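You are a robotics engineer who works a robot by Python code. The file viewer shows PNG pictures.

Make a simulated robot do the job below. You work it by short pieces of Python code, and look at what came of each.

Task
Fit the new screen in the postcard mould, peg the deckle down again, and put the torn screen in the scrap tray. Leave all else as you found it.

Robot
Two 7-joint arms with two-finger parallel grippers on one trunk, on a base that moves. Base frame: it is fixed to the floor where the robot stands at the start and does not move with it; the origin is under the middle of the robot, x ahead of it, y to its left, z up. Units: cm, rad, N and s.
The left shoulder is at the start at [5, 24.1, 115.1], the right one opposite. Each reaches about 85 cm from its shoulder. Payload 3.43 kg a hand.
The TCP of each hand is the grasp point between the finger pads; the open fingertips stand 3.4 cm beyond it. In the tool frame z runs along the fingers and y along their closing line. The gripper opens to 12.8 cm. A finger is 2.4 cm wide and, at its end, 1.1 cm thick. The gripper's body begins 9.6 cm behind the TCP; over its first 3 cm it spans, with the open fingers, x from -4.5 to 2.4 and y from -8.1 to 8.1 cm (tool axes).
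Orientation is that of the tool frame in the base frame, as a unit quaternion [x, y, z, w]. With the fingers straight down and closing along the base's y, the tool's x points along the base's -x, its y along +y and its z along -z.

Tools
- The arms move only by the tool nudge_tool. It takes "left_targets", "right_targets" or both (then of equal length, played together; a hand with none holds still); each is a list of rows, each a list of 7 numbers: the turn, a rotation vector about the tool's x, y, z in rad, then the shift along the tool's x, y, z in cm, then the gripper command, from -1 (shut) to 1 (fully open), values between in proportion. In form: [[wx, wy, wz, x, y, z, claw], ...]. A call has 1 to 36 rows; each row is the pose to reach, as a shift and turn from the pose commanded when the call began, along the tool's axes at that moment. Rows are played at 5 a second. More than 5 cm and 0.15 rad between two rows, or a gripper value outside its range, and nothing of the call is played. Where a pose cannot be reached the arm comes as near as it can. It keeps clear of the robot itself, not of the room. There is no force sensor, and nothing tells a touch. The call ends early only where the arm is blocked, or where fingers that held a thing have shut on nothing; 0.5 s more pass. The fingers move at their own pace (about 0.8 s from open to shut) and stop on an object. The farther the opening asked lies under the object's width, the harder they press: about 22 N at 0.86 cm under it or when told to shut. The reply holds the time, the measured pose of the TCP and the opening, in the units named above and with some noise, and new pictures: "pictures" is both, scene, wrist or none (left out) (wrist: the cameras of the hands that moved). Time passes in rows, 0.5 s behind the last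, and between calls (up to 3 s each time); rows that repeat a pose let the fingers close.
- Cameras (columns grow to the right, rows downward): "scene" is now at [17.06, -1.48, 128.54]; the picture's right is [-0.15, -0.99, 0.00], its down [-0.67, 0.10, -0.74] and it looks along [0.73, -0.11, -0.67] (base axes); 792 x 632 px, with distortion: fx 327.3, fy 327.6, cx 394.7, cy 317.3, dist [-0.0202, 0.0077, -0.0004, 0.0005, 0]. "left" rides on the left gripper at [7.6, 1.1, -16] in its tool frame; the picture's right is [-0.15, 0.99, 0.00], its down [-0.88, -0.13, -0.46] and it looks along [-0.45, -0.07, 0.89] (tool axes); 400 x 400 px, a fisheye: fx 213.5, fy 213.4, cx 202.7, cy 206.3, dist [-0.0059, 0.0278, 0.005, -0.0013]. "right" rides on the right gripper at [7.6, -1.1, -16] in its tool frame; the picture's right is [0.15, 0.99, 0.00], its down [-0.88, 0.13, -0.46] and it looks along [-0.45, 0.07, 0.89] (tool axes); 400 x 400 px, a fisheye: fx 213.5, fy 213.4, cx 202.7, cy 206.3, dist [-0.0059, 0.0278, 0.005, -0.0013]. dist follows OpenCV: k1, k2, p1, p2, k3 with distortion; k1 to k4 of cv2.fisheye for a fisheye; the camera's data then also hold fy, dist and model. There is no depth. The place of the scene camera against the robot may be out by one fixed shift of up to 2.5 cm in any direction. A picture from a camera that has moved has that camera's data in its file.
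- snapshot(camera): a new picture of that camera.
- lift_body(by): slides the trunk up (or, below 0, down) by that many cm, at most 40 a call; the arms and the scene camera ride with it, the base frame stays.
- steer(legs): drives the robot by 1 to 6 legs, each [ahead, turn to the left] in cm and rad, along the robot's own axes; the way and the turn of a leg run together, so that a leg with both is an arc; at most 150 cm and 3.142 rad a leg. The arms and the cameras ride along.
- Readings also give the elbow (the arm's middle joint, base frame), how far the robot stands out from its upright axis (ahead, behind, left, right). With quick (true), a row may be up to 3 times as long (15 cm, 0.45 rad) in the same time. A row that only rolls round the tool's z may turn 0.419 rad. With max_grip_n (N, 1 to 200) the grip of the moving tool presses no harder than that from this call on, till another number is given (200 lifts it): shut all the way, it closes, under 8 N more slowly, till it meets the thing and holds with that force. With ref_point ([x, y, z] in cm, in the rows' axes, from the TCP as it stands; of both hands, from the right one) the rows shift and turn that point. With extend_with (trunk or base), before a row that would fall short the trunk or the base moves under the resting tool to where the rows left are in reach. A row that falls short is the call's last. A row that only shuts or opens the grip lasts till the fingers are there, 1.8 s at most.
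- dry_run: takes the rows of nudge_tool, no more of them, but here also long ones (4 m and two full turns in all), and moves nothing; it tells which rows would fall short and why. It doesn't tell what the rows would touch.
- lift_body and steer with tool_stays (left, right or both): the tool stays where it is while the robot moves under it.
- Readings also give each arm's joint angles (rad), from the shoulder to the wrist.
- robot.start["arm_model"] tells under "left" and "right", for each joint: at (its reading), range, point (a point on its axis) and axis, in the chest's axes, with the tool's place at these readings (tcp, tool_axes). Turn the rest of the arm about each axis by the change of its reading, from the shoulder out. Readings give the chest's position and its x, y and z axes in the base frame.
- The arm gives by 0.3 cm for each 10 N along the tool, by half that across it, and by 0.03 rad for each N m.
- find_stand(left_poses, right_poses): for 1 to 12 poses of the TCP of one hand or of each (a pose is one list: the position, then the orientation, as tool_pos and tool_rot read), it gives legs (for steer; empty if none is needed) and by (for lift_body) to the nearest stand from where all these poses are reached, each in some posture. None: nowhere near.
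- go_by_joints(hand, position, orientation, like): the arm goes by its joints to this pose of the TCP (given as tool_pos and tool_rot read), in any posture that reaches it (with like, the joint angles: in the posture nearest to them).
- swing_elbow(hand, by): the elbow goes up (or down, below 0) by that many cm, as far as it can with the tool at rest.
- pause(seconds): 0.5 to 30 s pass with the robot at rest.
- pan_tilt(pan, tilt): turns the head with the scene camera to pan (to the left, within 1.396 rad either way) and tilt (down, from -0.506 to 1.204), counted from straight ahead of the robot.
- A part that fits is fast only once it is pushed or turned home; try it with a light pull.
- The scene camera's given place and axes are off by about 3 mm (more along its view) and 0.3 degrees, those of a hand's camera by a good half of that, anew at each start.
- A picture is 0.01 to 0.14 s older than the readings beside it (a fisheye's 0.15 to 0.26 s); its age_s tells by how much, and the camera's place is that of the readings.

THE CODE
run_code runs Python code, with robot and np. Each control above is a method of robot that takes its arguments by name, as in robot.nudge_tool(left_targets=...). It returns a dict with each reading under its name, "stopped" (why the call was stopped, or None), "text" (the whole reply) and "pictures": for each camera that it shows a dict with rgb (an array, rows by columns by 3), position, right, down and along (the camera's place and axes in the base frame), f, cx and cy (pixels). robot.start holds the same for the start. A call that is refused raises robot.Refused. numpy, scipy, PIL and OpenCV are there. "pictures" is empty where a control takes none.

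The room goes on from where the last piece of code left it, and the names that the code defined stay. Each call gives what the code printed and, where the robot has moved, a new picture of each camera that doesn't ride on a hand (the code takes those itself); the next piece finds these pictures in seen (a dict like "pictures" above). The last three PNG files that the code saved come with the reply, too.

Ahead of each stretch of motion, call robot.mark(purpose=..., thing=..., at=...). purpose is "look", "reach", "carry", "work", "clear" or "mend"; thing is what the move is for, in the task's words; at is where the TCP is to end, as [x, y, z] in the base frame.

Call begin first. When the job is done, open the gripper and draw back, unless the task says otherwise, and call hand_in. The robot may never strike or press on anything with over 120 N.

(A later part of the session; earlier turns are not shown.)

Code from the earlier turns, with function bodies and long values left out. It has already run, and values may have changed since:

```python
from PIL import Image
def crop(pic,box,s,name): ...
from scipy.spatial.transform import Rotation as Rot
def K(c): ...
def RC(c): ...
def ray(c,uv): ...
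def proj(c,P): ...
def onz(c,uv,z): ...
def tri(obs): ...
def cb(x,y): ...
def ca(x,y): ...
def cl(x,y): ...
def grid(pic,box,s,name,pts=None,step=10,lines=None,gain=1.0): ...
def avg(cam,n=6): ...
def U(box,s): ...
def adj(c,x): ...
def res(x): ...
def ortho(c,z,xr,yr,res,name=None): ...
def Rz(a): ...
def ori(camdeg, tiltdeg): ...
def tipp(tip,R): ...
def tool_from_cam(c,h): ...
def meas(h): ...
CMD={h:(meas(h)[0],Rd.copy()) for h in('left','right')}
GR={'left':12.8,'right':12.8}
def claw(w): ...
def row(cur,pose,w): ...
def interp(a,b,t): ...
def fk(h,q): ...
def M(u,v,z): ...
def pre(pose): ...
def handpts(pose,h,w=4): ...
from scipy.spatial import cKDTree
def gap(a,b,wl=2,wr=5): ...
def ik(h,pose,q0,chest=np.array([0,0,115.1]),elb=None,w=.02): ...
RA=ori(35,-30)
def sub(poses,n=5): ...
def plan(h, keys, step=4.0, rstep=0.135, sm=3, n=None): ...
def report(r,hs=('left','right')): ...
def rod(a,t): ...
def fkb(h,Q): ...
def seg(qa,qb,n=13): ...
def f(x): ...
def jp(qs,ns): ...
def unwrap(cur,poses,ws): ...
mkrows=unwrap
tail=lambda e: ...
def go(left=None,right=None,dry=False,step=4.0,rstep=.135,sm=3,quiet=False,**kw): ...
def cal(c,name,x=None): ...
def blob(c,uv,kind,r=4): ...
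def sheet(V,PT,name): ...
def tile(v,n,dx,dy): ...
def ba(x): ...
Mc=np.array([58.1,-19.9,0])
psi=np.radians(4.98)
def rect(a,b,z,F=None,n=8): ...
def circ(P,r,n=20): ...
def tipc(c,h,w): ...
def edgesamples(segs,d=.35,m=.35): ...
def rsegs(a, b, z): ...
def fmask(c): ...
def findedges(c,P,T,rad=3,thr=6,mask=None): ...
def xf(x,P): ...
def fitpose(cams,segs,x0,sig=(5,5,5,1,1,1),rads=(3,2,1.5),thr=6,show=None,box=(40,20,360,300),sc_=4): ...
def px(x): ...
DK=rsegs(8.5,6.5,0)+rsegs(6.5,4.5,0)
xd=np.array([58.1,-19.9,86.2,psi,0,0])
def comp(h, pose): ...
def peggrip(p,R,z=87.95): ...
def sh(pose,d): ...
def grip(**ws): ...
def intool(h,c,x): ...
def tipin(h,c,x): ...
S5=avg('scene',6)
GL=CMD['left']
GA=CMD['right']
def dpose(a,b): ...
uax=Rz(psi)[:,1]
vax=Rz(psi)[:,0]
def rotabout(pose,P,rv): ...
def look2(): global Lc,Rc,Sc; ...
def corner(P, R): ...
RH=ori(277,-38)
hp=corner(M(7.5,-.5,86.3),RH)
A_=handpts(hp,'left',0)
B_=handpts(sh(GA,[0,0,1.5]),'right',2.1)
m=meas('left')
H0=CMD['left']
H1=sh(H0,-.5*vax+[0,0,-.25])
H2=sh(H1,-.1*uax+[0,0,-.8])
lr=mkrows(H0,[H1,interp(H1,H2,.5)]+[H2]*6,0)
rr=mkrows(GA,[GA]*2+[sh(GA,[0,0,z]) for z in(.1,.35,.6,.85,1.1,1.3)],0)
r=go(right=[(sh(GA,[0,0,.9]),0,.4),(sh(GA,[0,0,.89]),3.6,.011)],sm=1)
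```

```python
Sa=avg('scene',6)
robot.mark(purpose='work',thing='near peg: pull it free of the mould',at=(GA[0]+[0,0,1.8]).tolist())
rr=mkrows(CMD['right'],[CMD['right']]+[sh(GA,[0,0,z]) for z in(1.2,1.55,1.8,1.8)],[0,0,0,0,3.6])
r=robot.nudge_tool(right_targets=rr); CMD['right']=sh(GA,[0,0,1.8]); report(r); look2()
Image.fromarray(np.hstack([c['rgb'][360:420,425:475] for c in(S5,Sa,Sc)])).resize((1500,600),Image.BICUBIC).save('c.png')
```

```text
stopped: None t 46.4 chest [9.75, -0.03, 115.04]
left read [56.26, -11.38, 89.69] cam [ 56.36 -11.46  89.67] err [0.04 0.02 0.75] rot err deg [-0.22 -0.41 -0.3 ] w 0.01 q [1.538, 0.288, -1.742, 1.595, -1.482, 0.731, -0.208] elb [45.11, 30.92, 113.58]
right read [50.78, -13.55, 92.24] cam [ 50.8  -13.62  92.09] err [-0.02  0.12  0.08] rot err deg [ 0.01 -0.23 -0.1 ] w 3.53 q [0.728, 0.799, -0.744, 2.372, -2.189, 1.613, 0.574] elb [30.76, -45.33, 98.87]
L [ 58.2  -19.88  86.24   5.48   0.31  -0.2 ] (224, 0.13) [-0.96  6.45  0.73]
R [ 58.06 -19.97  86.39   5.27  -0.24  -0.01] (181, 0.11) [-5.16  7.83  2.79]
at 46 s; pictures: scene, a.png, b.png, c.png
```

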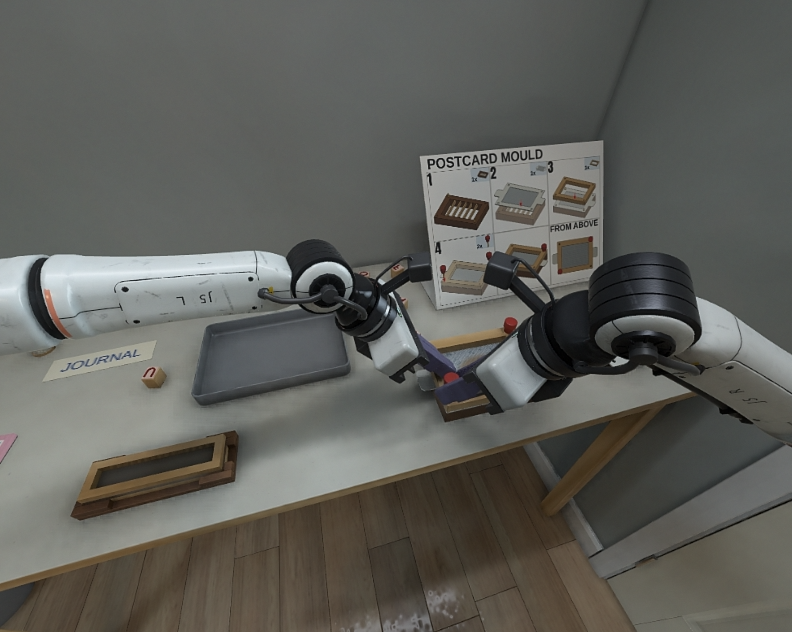

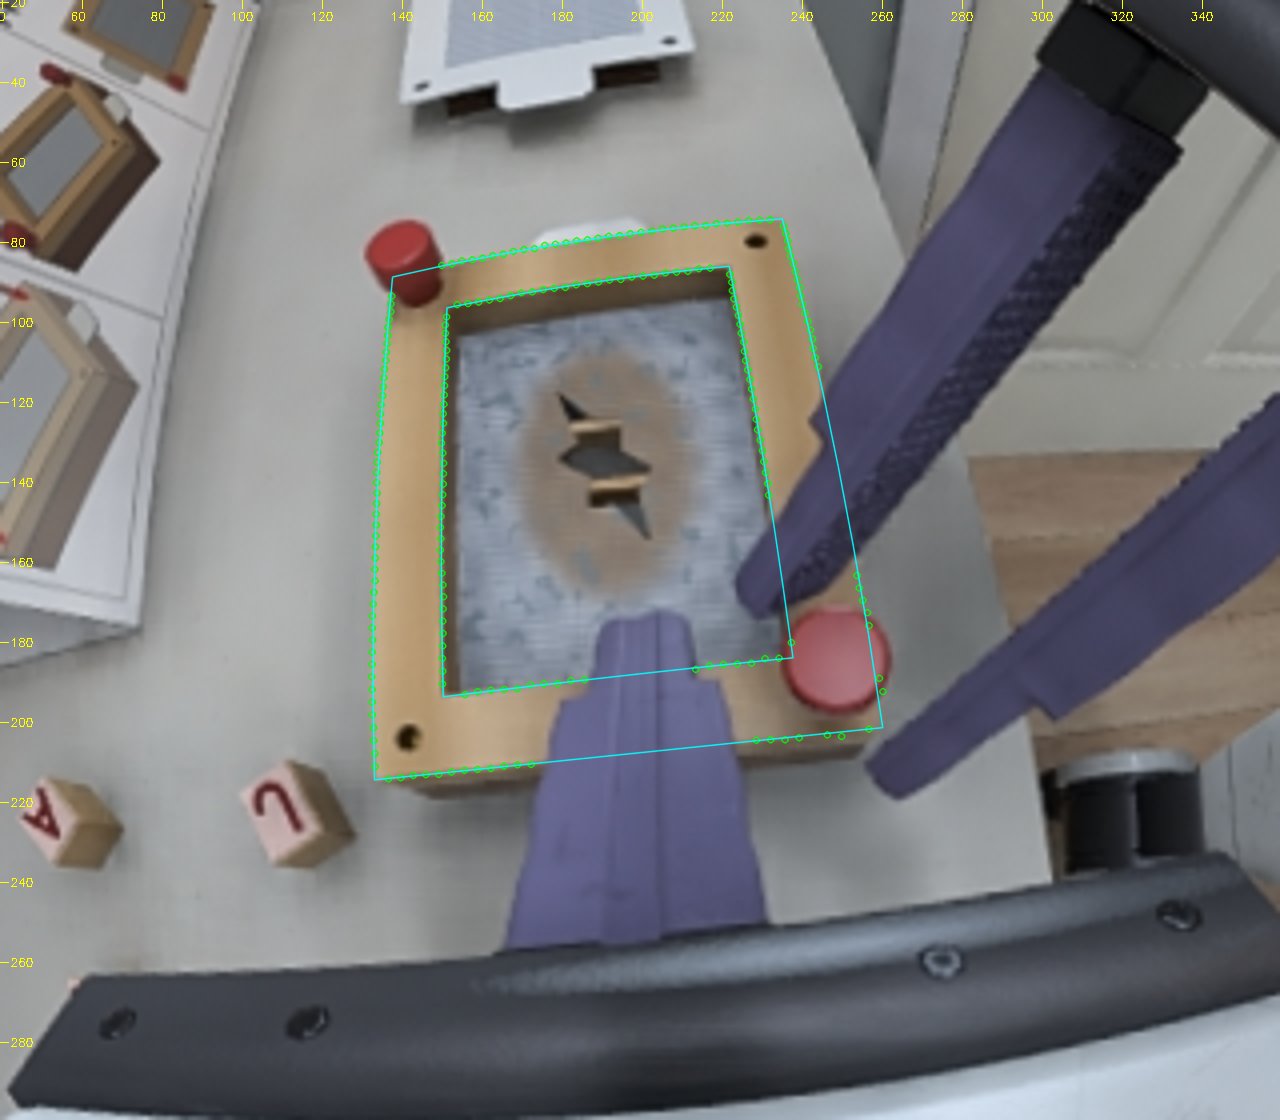

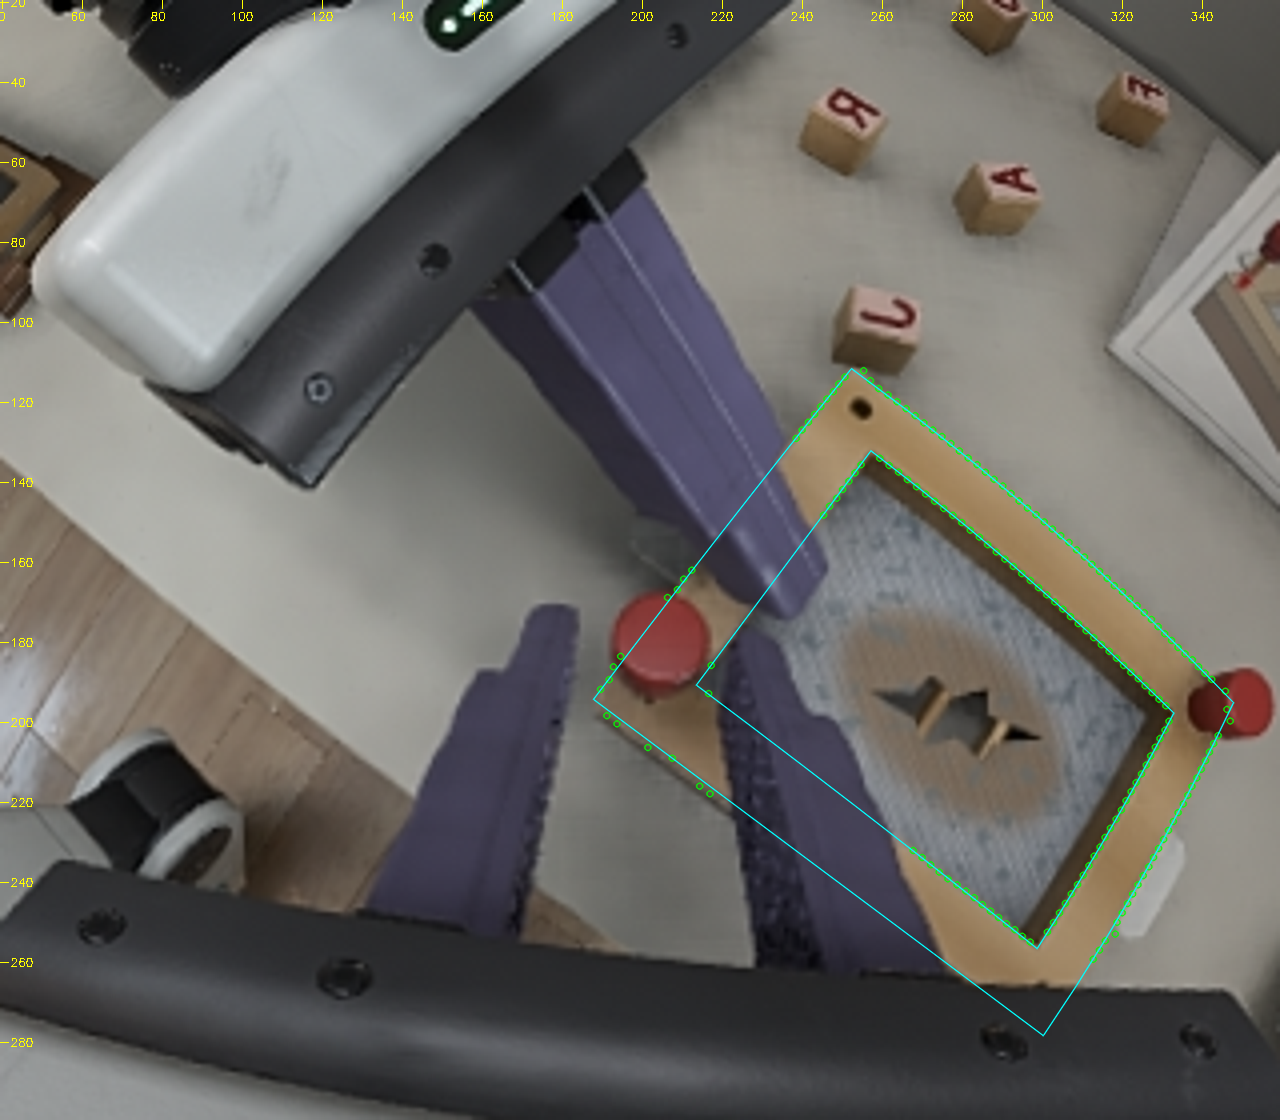

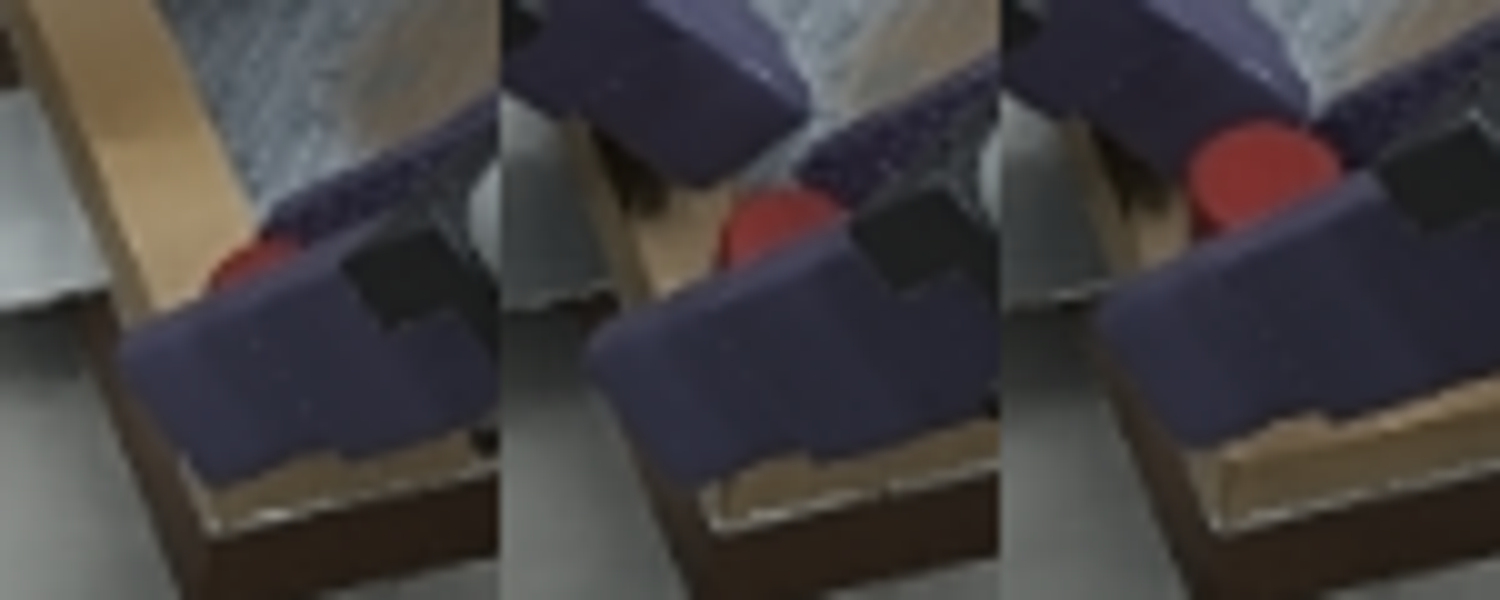

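```python
u4=U((40,20),4)
def RX(x): return Rz(x[3])@Rot.from_rotvec([x[4],x[5],0]).as_matrix()
def rel(c,x):
    d=dict(c); R=RX(x); d['position']=R.T@(c['position']-x[:3])
    for k in('right','down','along'): d[k]=R.T@c[k]
    return d
def dkcam(c,k,x0=None,sig=(5,5,5,1,.003,.003)):
    cc=cal(c,k); x,i=fitpose([cc],DK,xd if x0 is None else x0,sig=sig); return rel(cc,x),x
cL,_=dkcam(Lc,'left'); cR,_=dkcam(Rc,'right'); cS=rel(cal(Sc,'scene'),np.array([58.1,-19.9,86.2,np.radians(5.25),0,0]))
print(tri([(cL,u4(835,661)),(cR,u4(661,637)),(cS,np.array([450.8,377.]))]))
Lc2=avg('left',4)
Image.fromarray(np.hstack([Lc['rgb'][155:215,220:280],Lc2['rgb'][155:215,220:280],Rc['rgb'][155:215,175:235]])).resize((1620,540),Image.BICUBIC).save('c.png')
```

```text
(array([-4.88,  7.91,  4.49]), [0.5, 0.6, 0.2])
at 46 s; pictures: c.png
```

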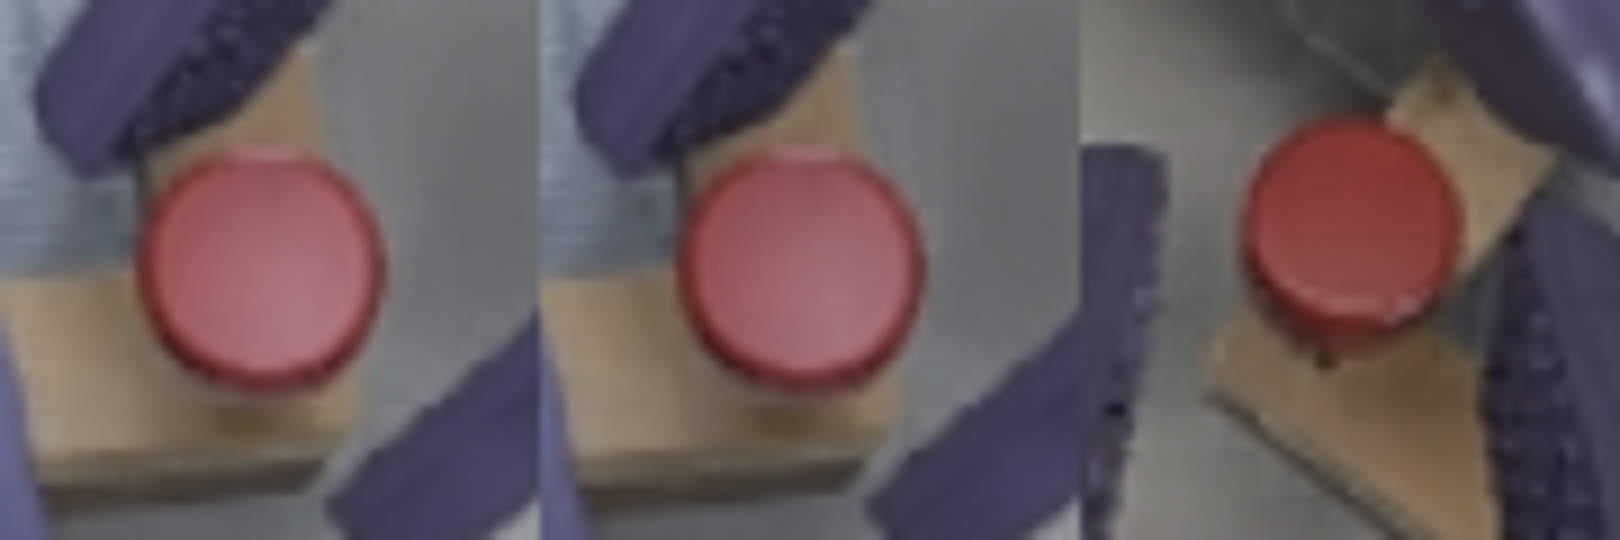

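```python
psi=np.radians(5.25); uax=Rz(psi)[:,1]; vax=Rz(psi)[:,0]
tipof=lambda p:p[0]+3.4*p[1][:,2]
OR=tipof(CMD['right'])-Rz(psi)@np.array([-5.16,7.83,2.79]); OL=tipof(GL)-Rz(psi)@np.array([5.5,-.56,-.62]); print(OR,OL)
def DR(v,u,z): return OR+Rz(psi)@np.array([v,u,z])
RB=ori(70,-30)
gb=tipp(DR(5.5,-7.5,1.7)+[0,.08,0]+.75*RB[:,2],RB)
GL2=sh(GL,[0,0,-.05])
kl=[(sh(H1,[0,0,1.2]),0,1.0),(sh(GL2,[0,0,3.2]),3.4,2.2),(GL2,3.4,1.0)]
kr=[(sh(CMD['right'],-4*RA[:,2]),4,2),(sh(gb,-3.5*RB[:,2]+[0,0,.5]),4,4),(gb,4,1.5)]
n=max(len(plan('left',kl)),len(plan('right',kr)))
def unrow(cur,r): return (cur[0]+cur[1]@np.array(r[3:6]),cur[1]@Rot.from_rotvec(r[:3]).as_matrix())
pl=plan('left',kl,n=n); pr=plan('right',kr,n=n)
print([float(round(gap(unrow(CMD['left'],a),unrow(CMD['right'],b),(a[6]+1)*6.4,(b[6]+1)*6.4),1)) for a,b in zip(pl,pr)])
print([float(round(np.linalg.norm(handpts(unrow(CMD['left'],a),'left',(a[6]+1)*6.4)-DR(-4.9,7.9,3.8),axis=1).min(),1)) for a in pl])
robot.mark(purpose='reach',thing='deckle (left hand) and far peg (right hand)',at=gb[0].tolist())
r=go(left=kl,right=kr); look2()
cR,x=dkcam(Rc,'right'); m=tool_from_cam(Rc,'right'); print('peg head in right tool',m[1].T@(xf(x,[5.5,-7.5,1.7])-m[0]))
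```

```text
[ 58.07 -20.08  86.28] [ 58.01 -19.88  86.09]
[1.5, 2.3, 3.0, 3.4, 2.8, 2.9, 3.4, 4.2, 4.7, 4.4, 4.0, 3.7]
[2.3, 2.3, 2.6, 3.2, 4.4, 5.9, 7.2, 7.8, 7.3, 6.5, 6.0, 5.8]
stopped: None t 49.3 chest [9.92, -0.07, 114.96]
left read [63.43, -18.24, 88.29] cam [ 63.36 -18.32  88.26] err [-0.02 -0.19 -0.03] rot err deg [-0.15 -0.17  0.06] w 3.47 q [1.477, -0.101, -1.66, 0.93, -1.314, 0.951, -0.557] elb [45.54, 18.81, 111.97]
right read [63.84, -28.12, 90.34] cam [ 63.75 -28.05  90.37] err [-0.02  0.16  0.1 ] rot err deg [0.02 0.19 0.05] w 3.96 q [0.866, 0.864, -0.614, 1.491, -1.66, 1.534, -0.831] elb [31.81, -46.85, 102.75]
L [ 58.11 -20.09  86.1    5.42   0.23   0.27] (199, 0.13) [ 5.4  -0.55 -0.68]
R [ 58.07 -19.86  86.36   5.28  -0.21  -0.24] (244, 0.12) [ 5.62 -7.14  1.01]
peg head in right tool [-0.02  0.05  2.67]
at 49 s; pictures: scene, a.png, b.png, c.png
```

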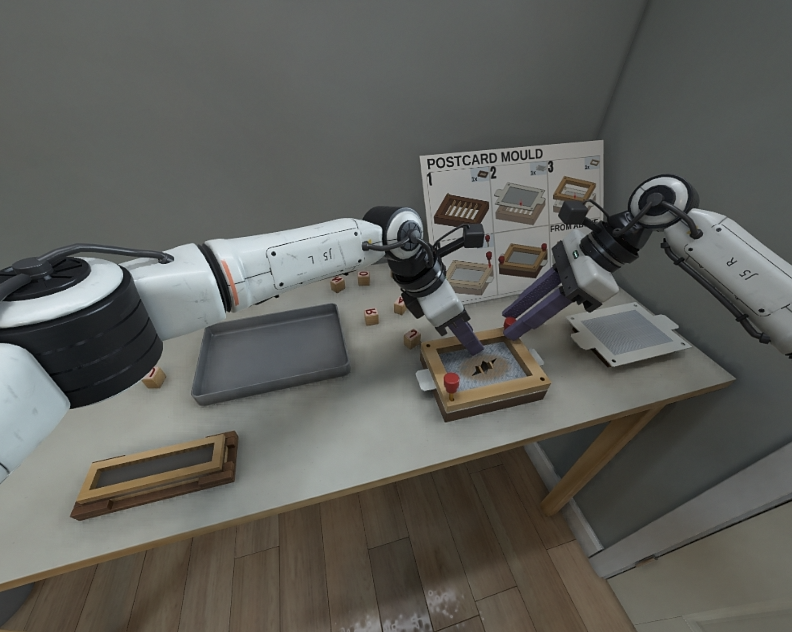

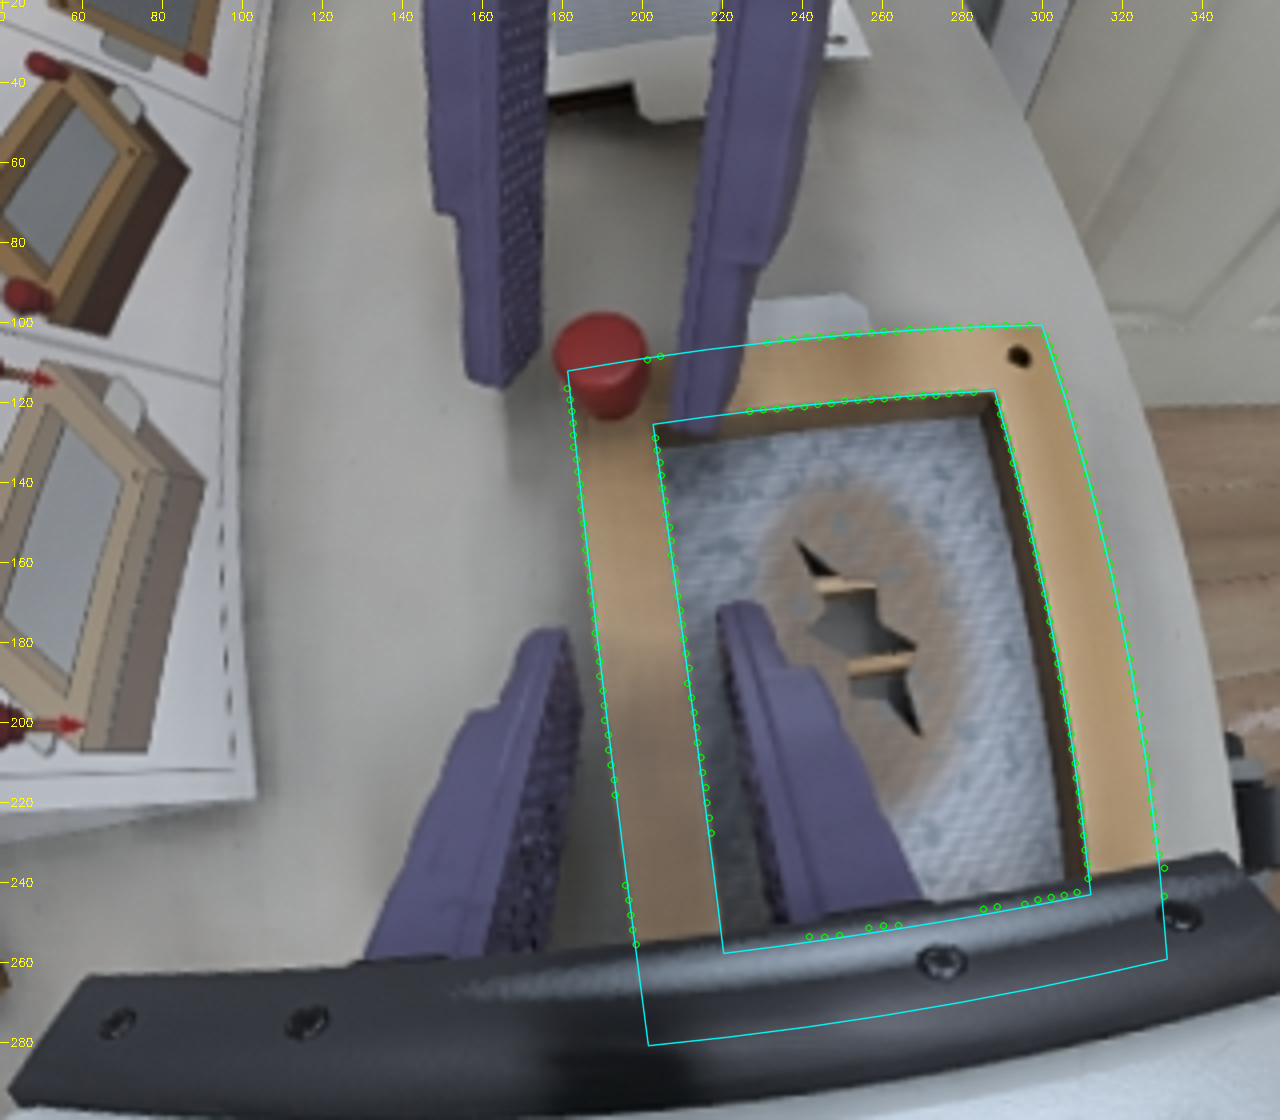

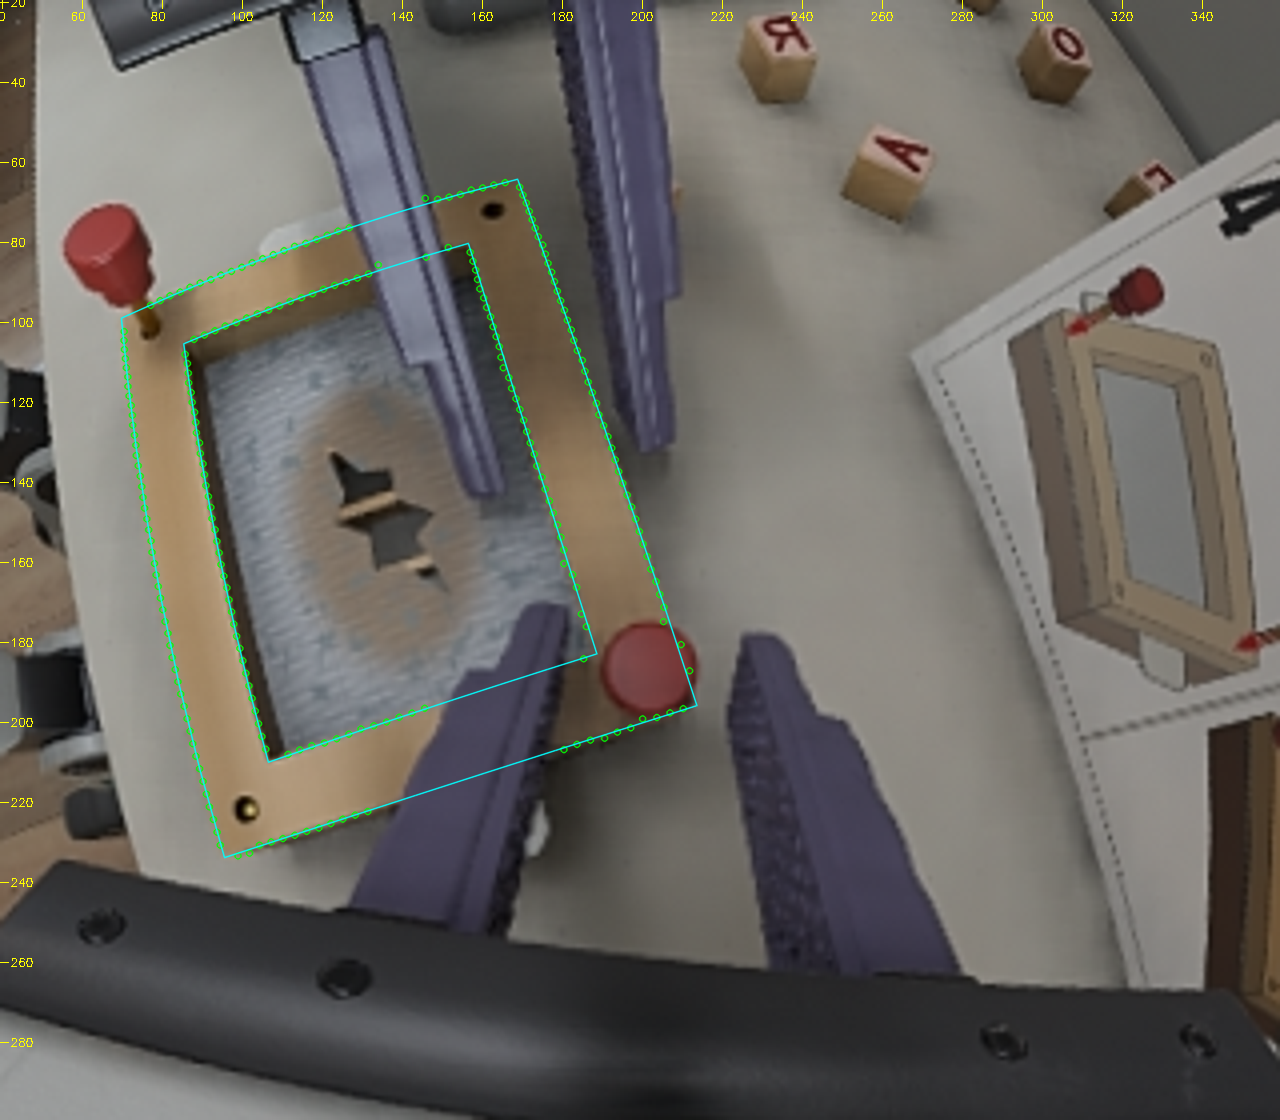

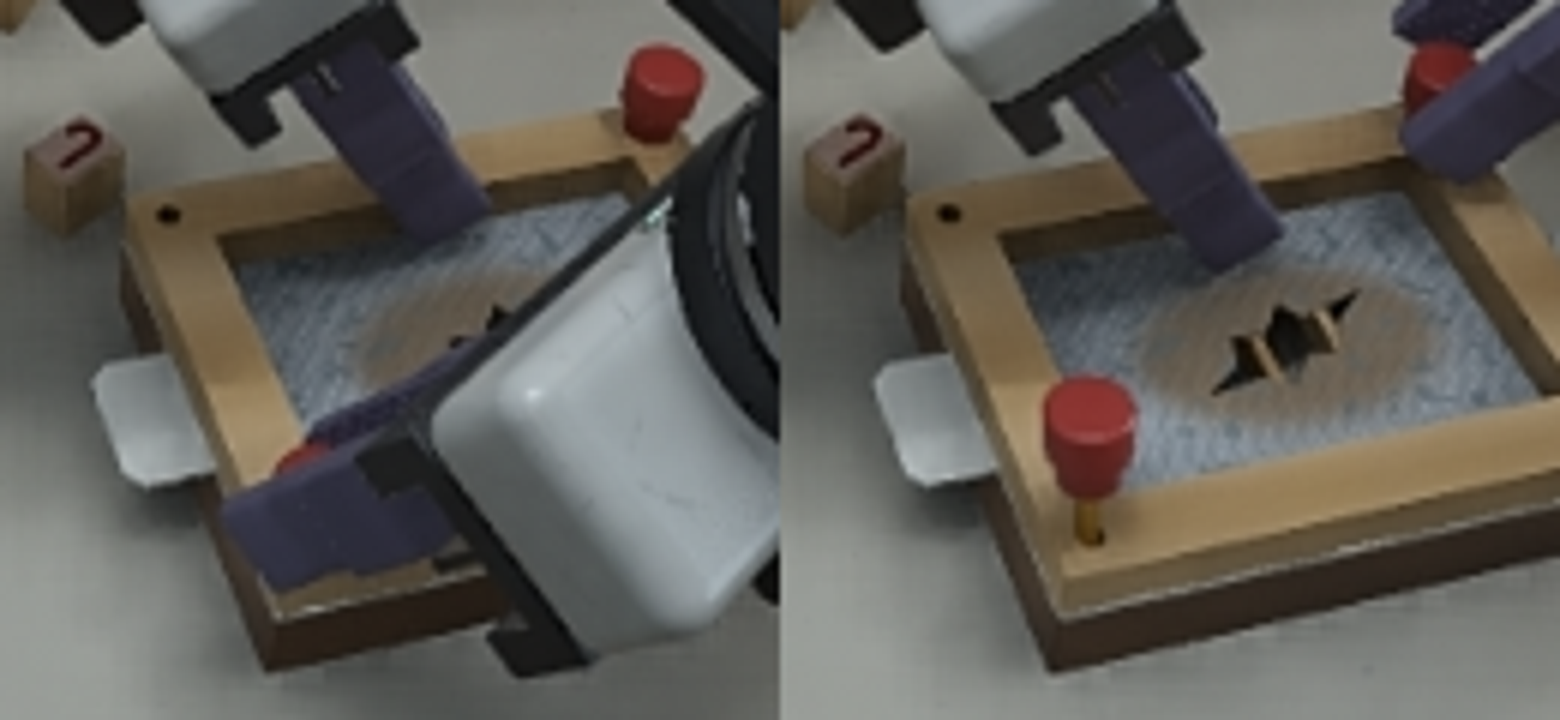

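```python
RBpic=Rc; 
GL=sh(rotabout(CMD['left'],tipof(CMD['left']),[0,0,np.radians(.3)]),.1*vax+[0,0,-.08]); GB=sh(CMD['right'],.05*RB[:,1])
robot.mark(purpose='reach',thing='deckle (left hand) and far peg (right hand)',at=GB[0].tolist())
r=robot.nudge_tool(left_targets=mkrows(CMD['left'],[GL,GL],[2.8,0]),right_targets=mkrows(CMD['right'],[GB,GB],[3,0])); CMD['left']=GL; CMD['right']=GB; GR['left']=GR['right']=0; report(r); look2()
LG=Lc; RG=Rc; SG=Sc
Gp=sh(GL,[0,0,-.6]-.08*uax)
robot.mark(purpose='work',thing='far peg: hold the deckle down and pull the peg loose',at=(GB[0]+[0,0,1.55]).tolist())
lr=mkrows(GL,[interp(GL,Gp,.5)]+[Gp]*6,0); rr=mkrows(GB,[GB]+[sh(GB,[0,0,z]) for z in(.1,.4,.7,1,1.3,1.55)],0)
r=robot.nudge_tool(left_targets=lr,right_targets=rr); CMD['left']=Gp; CMD['right']=sh(GB,[0,0,1.55]); report(r); look2()
```

```text
stopped: None t 50.0 chest [9.93, -0.07, 114.95]
left read [63.55, -18.02, 88.25] cam [ 63.46 -18.24  88.23] err [-0.01 -0.12  0.02] rot err deg [-0.18 -0.18 -0.33] w 1.98 q [1.475, -0.103, -1.658, 0.922, -1.312, 0.955, -0.564] elb [45.21, 18.71, 112.01]
right read [63.75, -28.09, 90.36] cam [ 63.77 -28.16  90.48] err [-0.06  0.07  0.21] rot err deg [-0.04  0.15  0.07] w 2.07 q [0.869, 0.862, -0.616, 1.485, -1.66, 1.536, -0.834] elb [31.74, -47.03, 102.52]
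L [ 58.1  -20.09  86.11   5.37   0.19   0.42] (182, 0.12) [ 5.51 -0.48 -0.71]
R [ 58.04 -20.02  86.48   5.36  -0.23  -0.01] (215, 0.11) [ 5.66 -7.11  1.03]
stopped: None t 51.7 chest [9.66, 0.1, 115.07]
left read [63.44, -18.17, 88.3] cam [ 63.65 -18.21  88.19] err [ 0.17 -0.01  0.57] rot err deg [-0.6  -0.25 -0.2 ] w 1.96 q [1.471, -0.105, -1.656, 0.916, -1.311, 0.948, -0.565] elb [45.18, 18.77, 112.14]
right read [63.78, -27.88, 91.95] cam [ 63.94 -27.91  91.94] err [0.12 0.31 0.12] rot err deg [-0.18 -0.06  0.02] w 2.07 q [0.901, 0.862, -0.614, 1.492, -1.655, 1.562, -0.813] elb [32.25, -47.05, 103.15]
L [ 58.3  -20.07  86.08   5.23   0.17   0.44] (184, 0.12) [ 5.51 -0.48 -0.7 ]
R [ 58.27 -19.94  86.71   5.36  -0.02  -0.26] (217, 0.11) [ 5.65 -6.95  2.26]
at 52 s; pictures: scene, a.png, b.png, c.png
```

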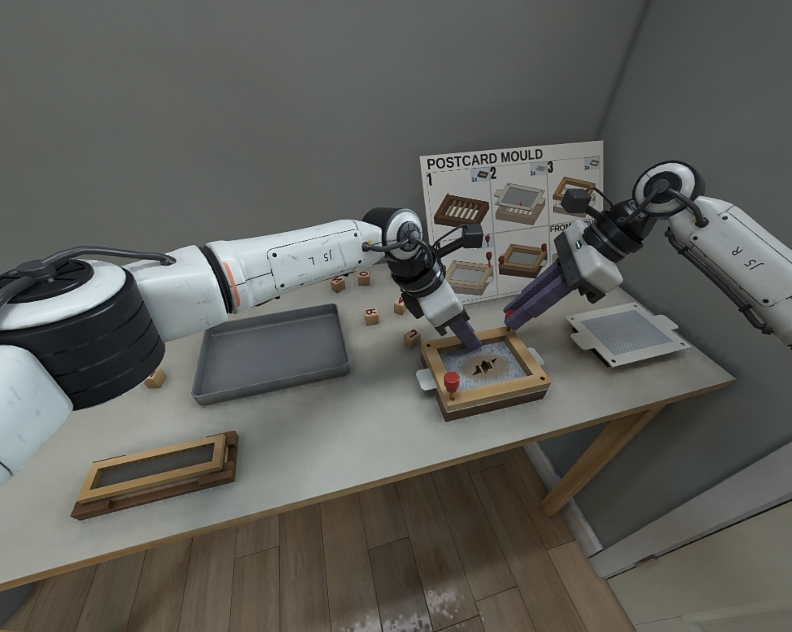

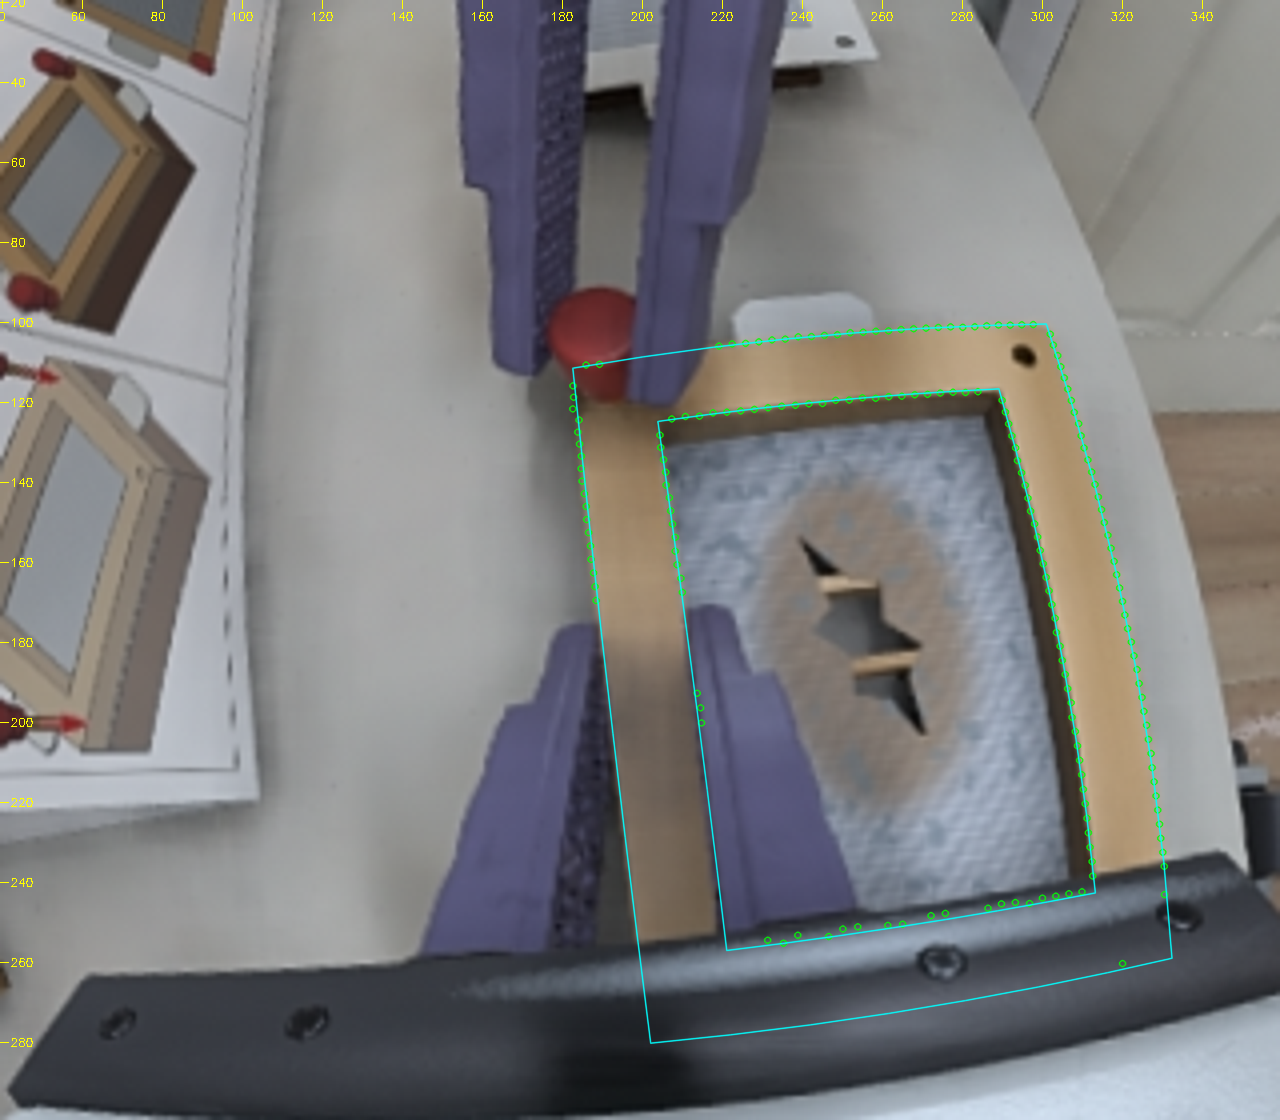

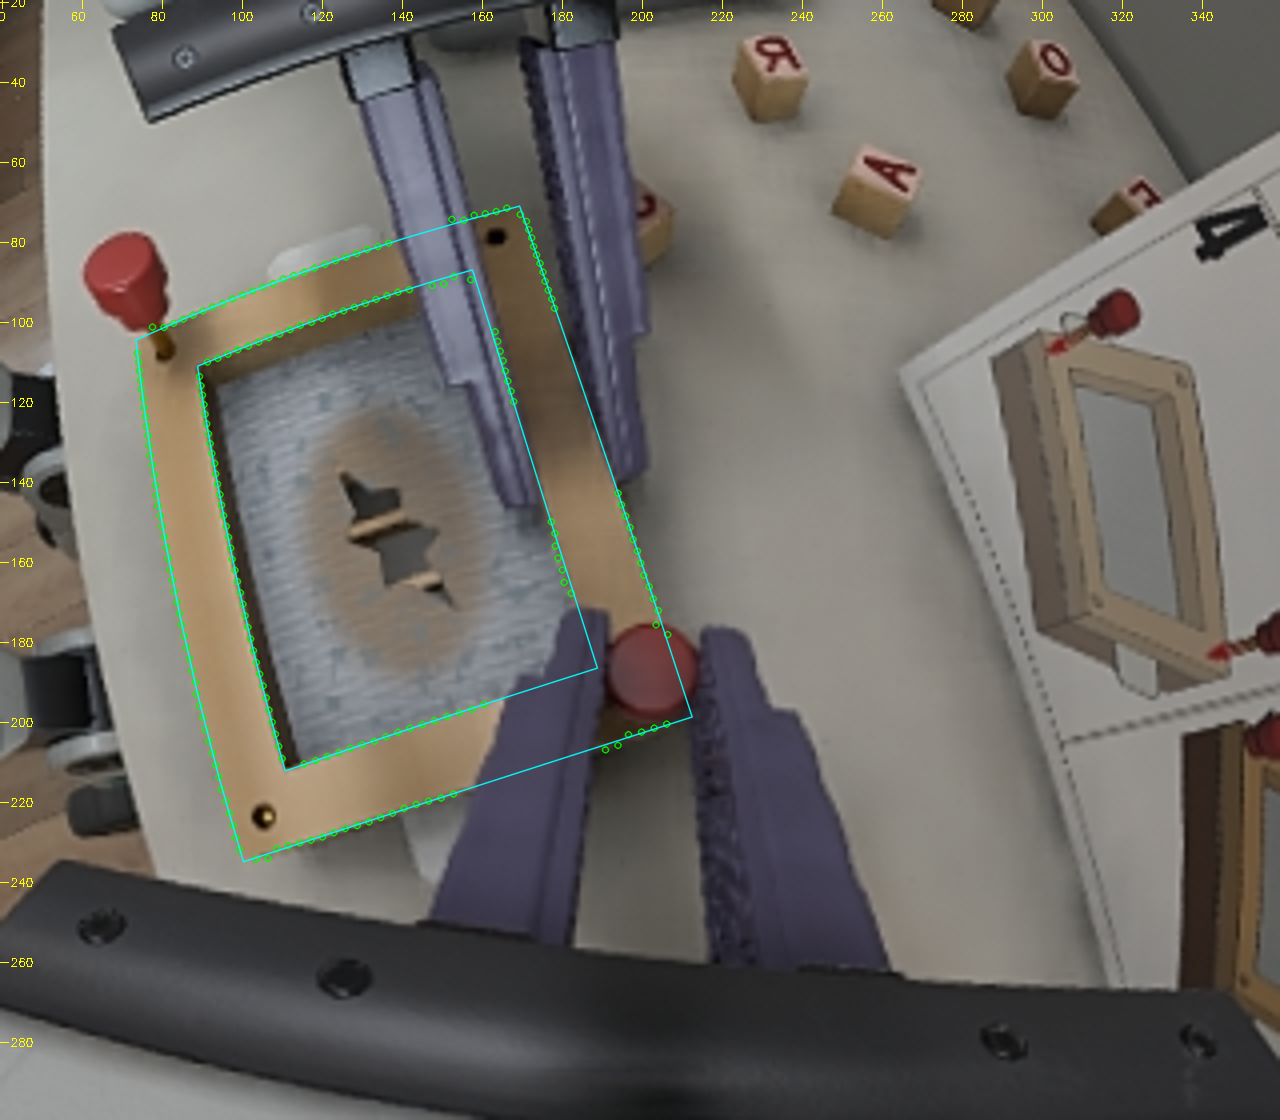

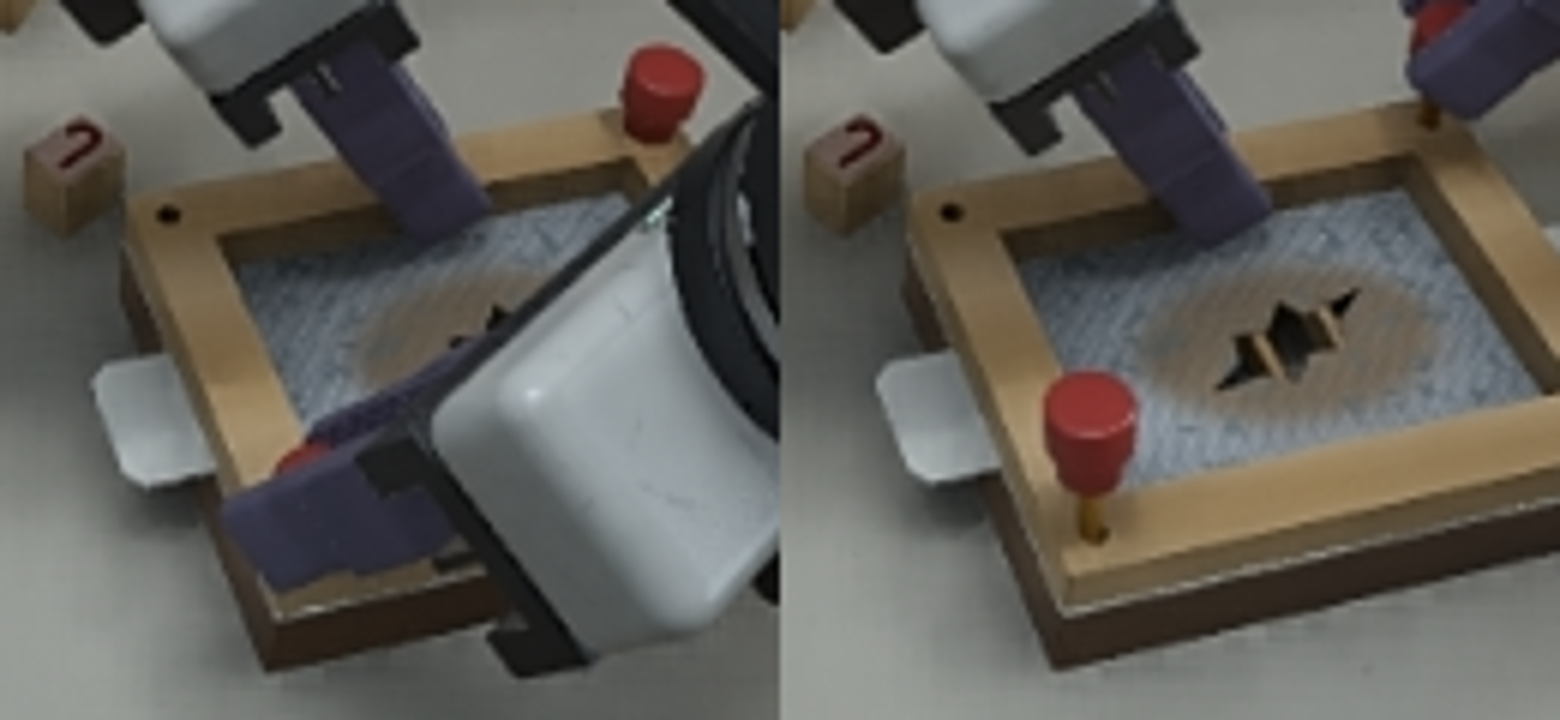

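```python
look2(); print(Rc['age_s'],meas('right')[0])
cL,_=dkcam(Lc,'left'); cL0,_=dkcam(LG,'left')
grid(LG,(165,80,225,140),14,'a.png',lines=[proj(cL0,circ([5.5,-7.5,z],r_)) for z,r_ in[(2.3,1.05),(0,.75)]])
grid(Lc,(165,80,225,140),14,'b.png',lines=[proj(cL,circ([5.5,-7.5,z+1.5],r_)) for z,r_ in[(2.3,1.05),(0,.75)]])
```

```text
L [ 58.3  -20.06  86.1    5.23   0.18   0.35] (181, 0.13) [ 5.5  -0.49 -0.74]
R [ 58.27 -19.94  86.71   5.35  -0.03  -0.19] (217, 0.12) [ 5.64 -6.95  2.26]
0.194 [ 63.94 -27.91  91.94]
at 52 s; pictures: c.png, a.png, b.png
```

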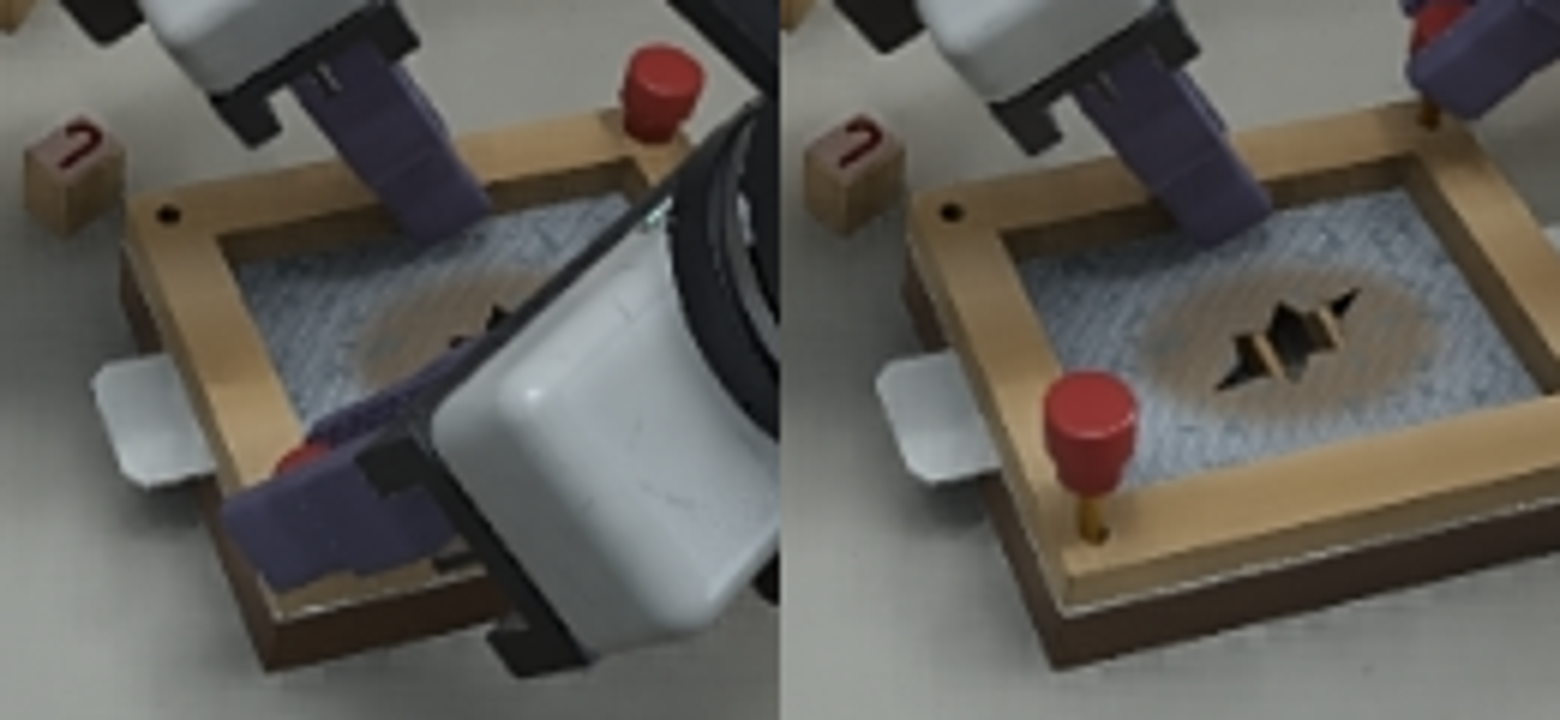

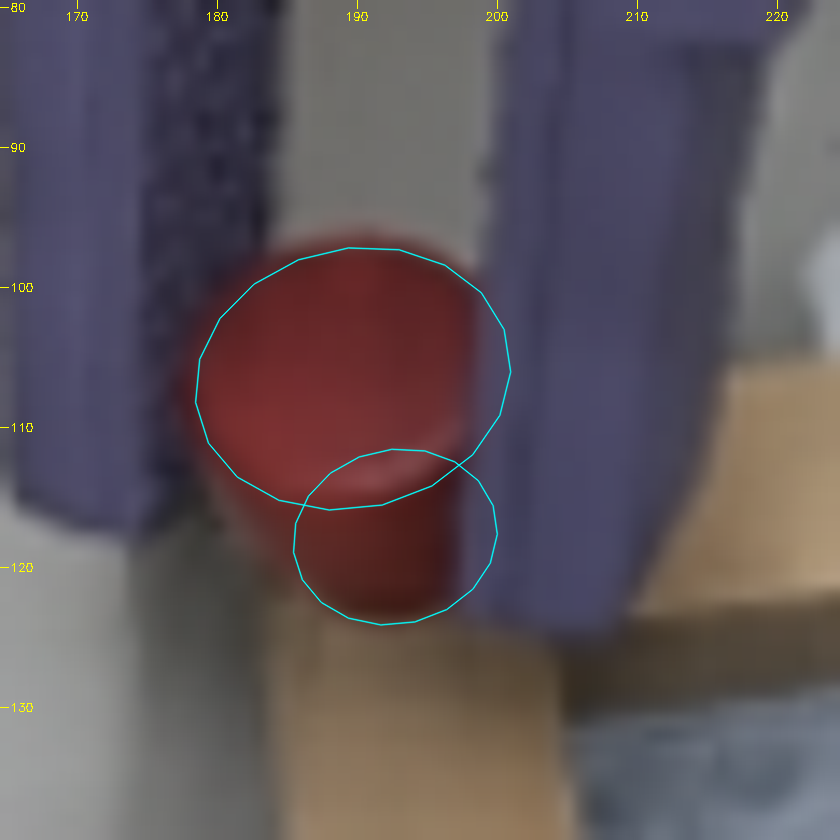

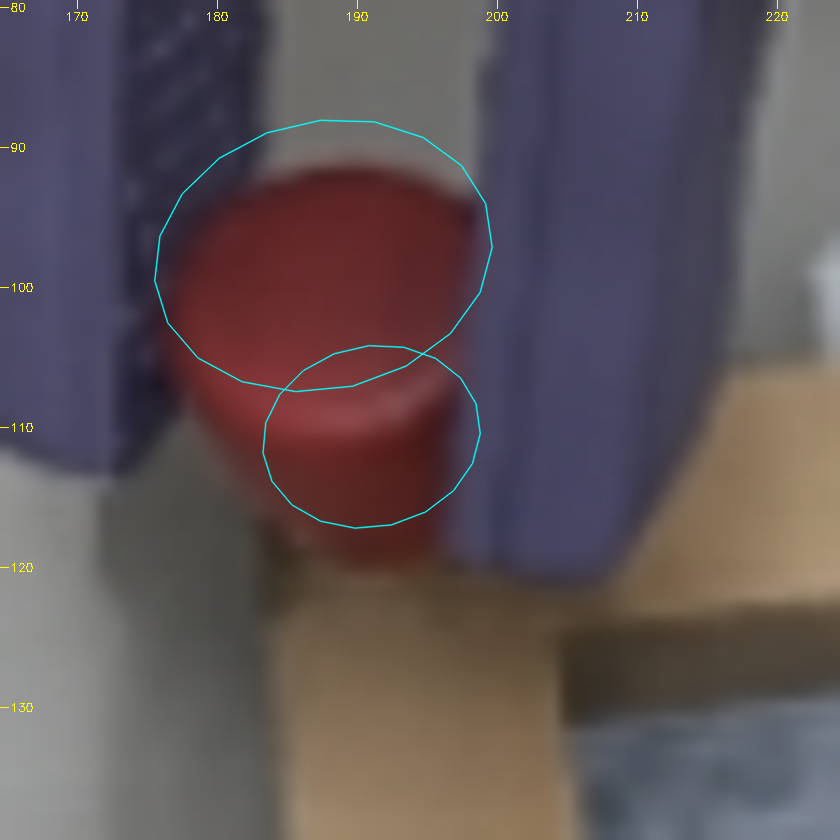

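```python
tg=sh(GB,[0,0,1.8]-.13*uax)
robot.mark(purpose='work',thing='far peg: pull it free of the mould',at=tg[0].tolist())
r=go(right=[(tg,0,.15)],sm=1); look2()
```

```text
stopped: None t 52.5 chest [9.67, 0.12, 115.06]
right read [63.73, -28.1, 92.18] cam [ 63.78 -28.08  92.18] err [-0.05  0.28  0.11] rot err deg [ 0.19 -0.07  0.05] w 2.07 q [0.899, 0.866, -0.611, 1.491, -1.646, 1.564, -0.819] elb [32.27, -46.86, 103.26]
L [ 58.29 -20.07  86.07   5.24   0.18   0.52] (185, 0.12) [ 5.51 -0.48 -0.69]
R [ 58.1  -20.08  86.47   5.2   -0.09  -0.19] (214, 0.12) [ 5.67 -6.93  2.74]
at 53 s; pictures: scene, a.png, b.png, c.png
```

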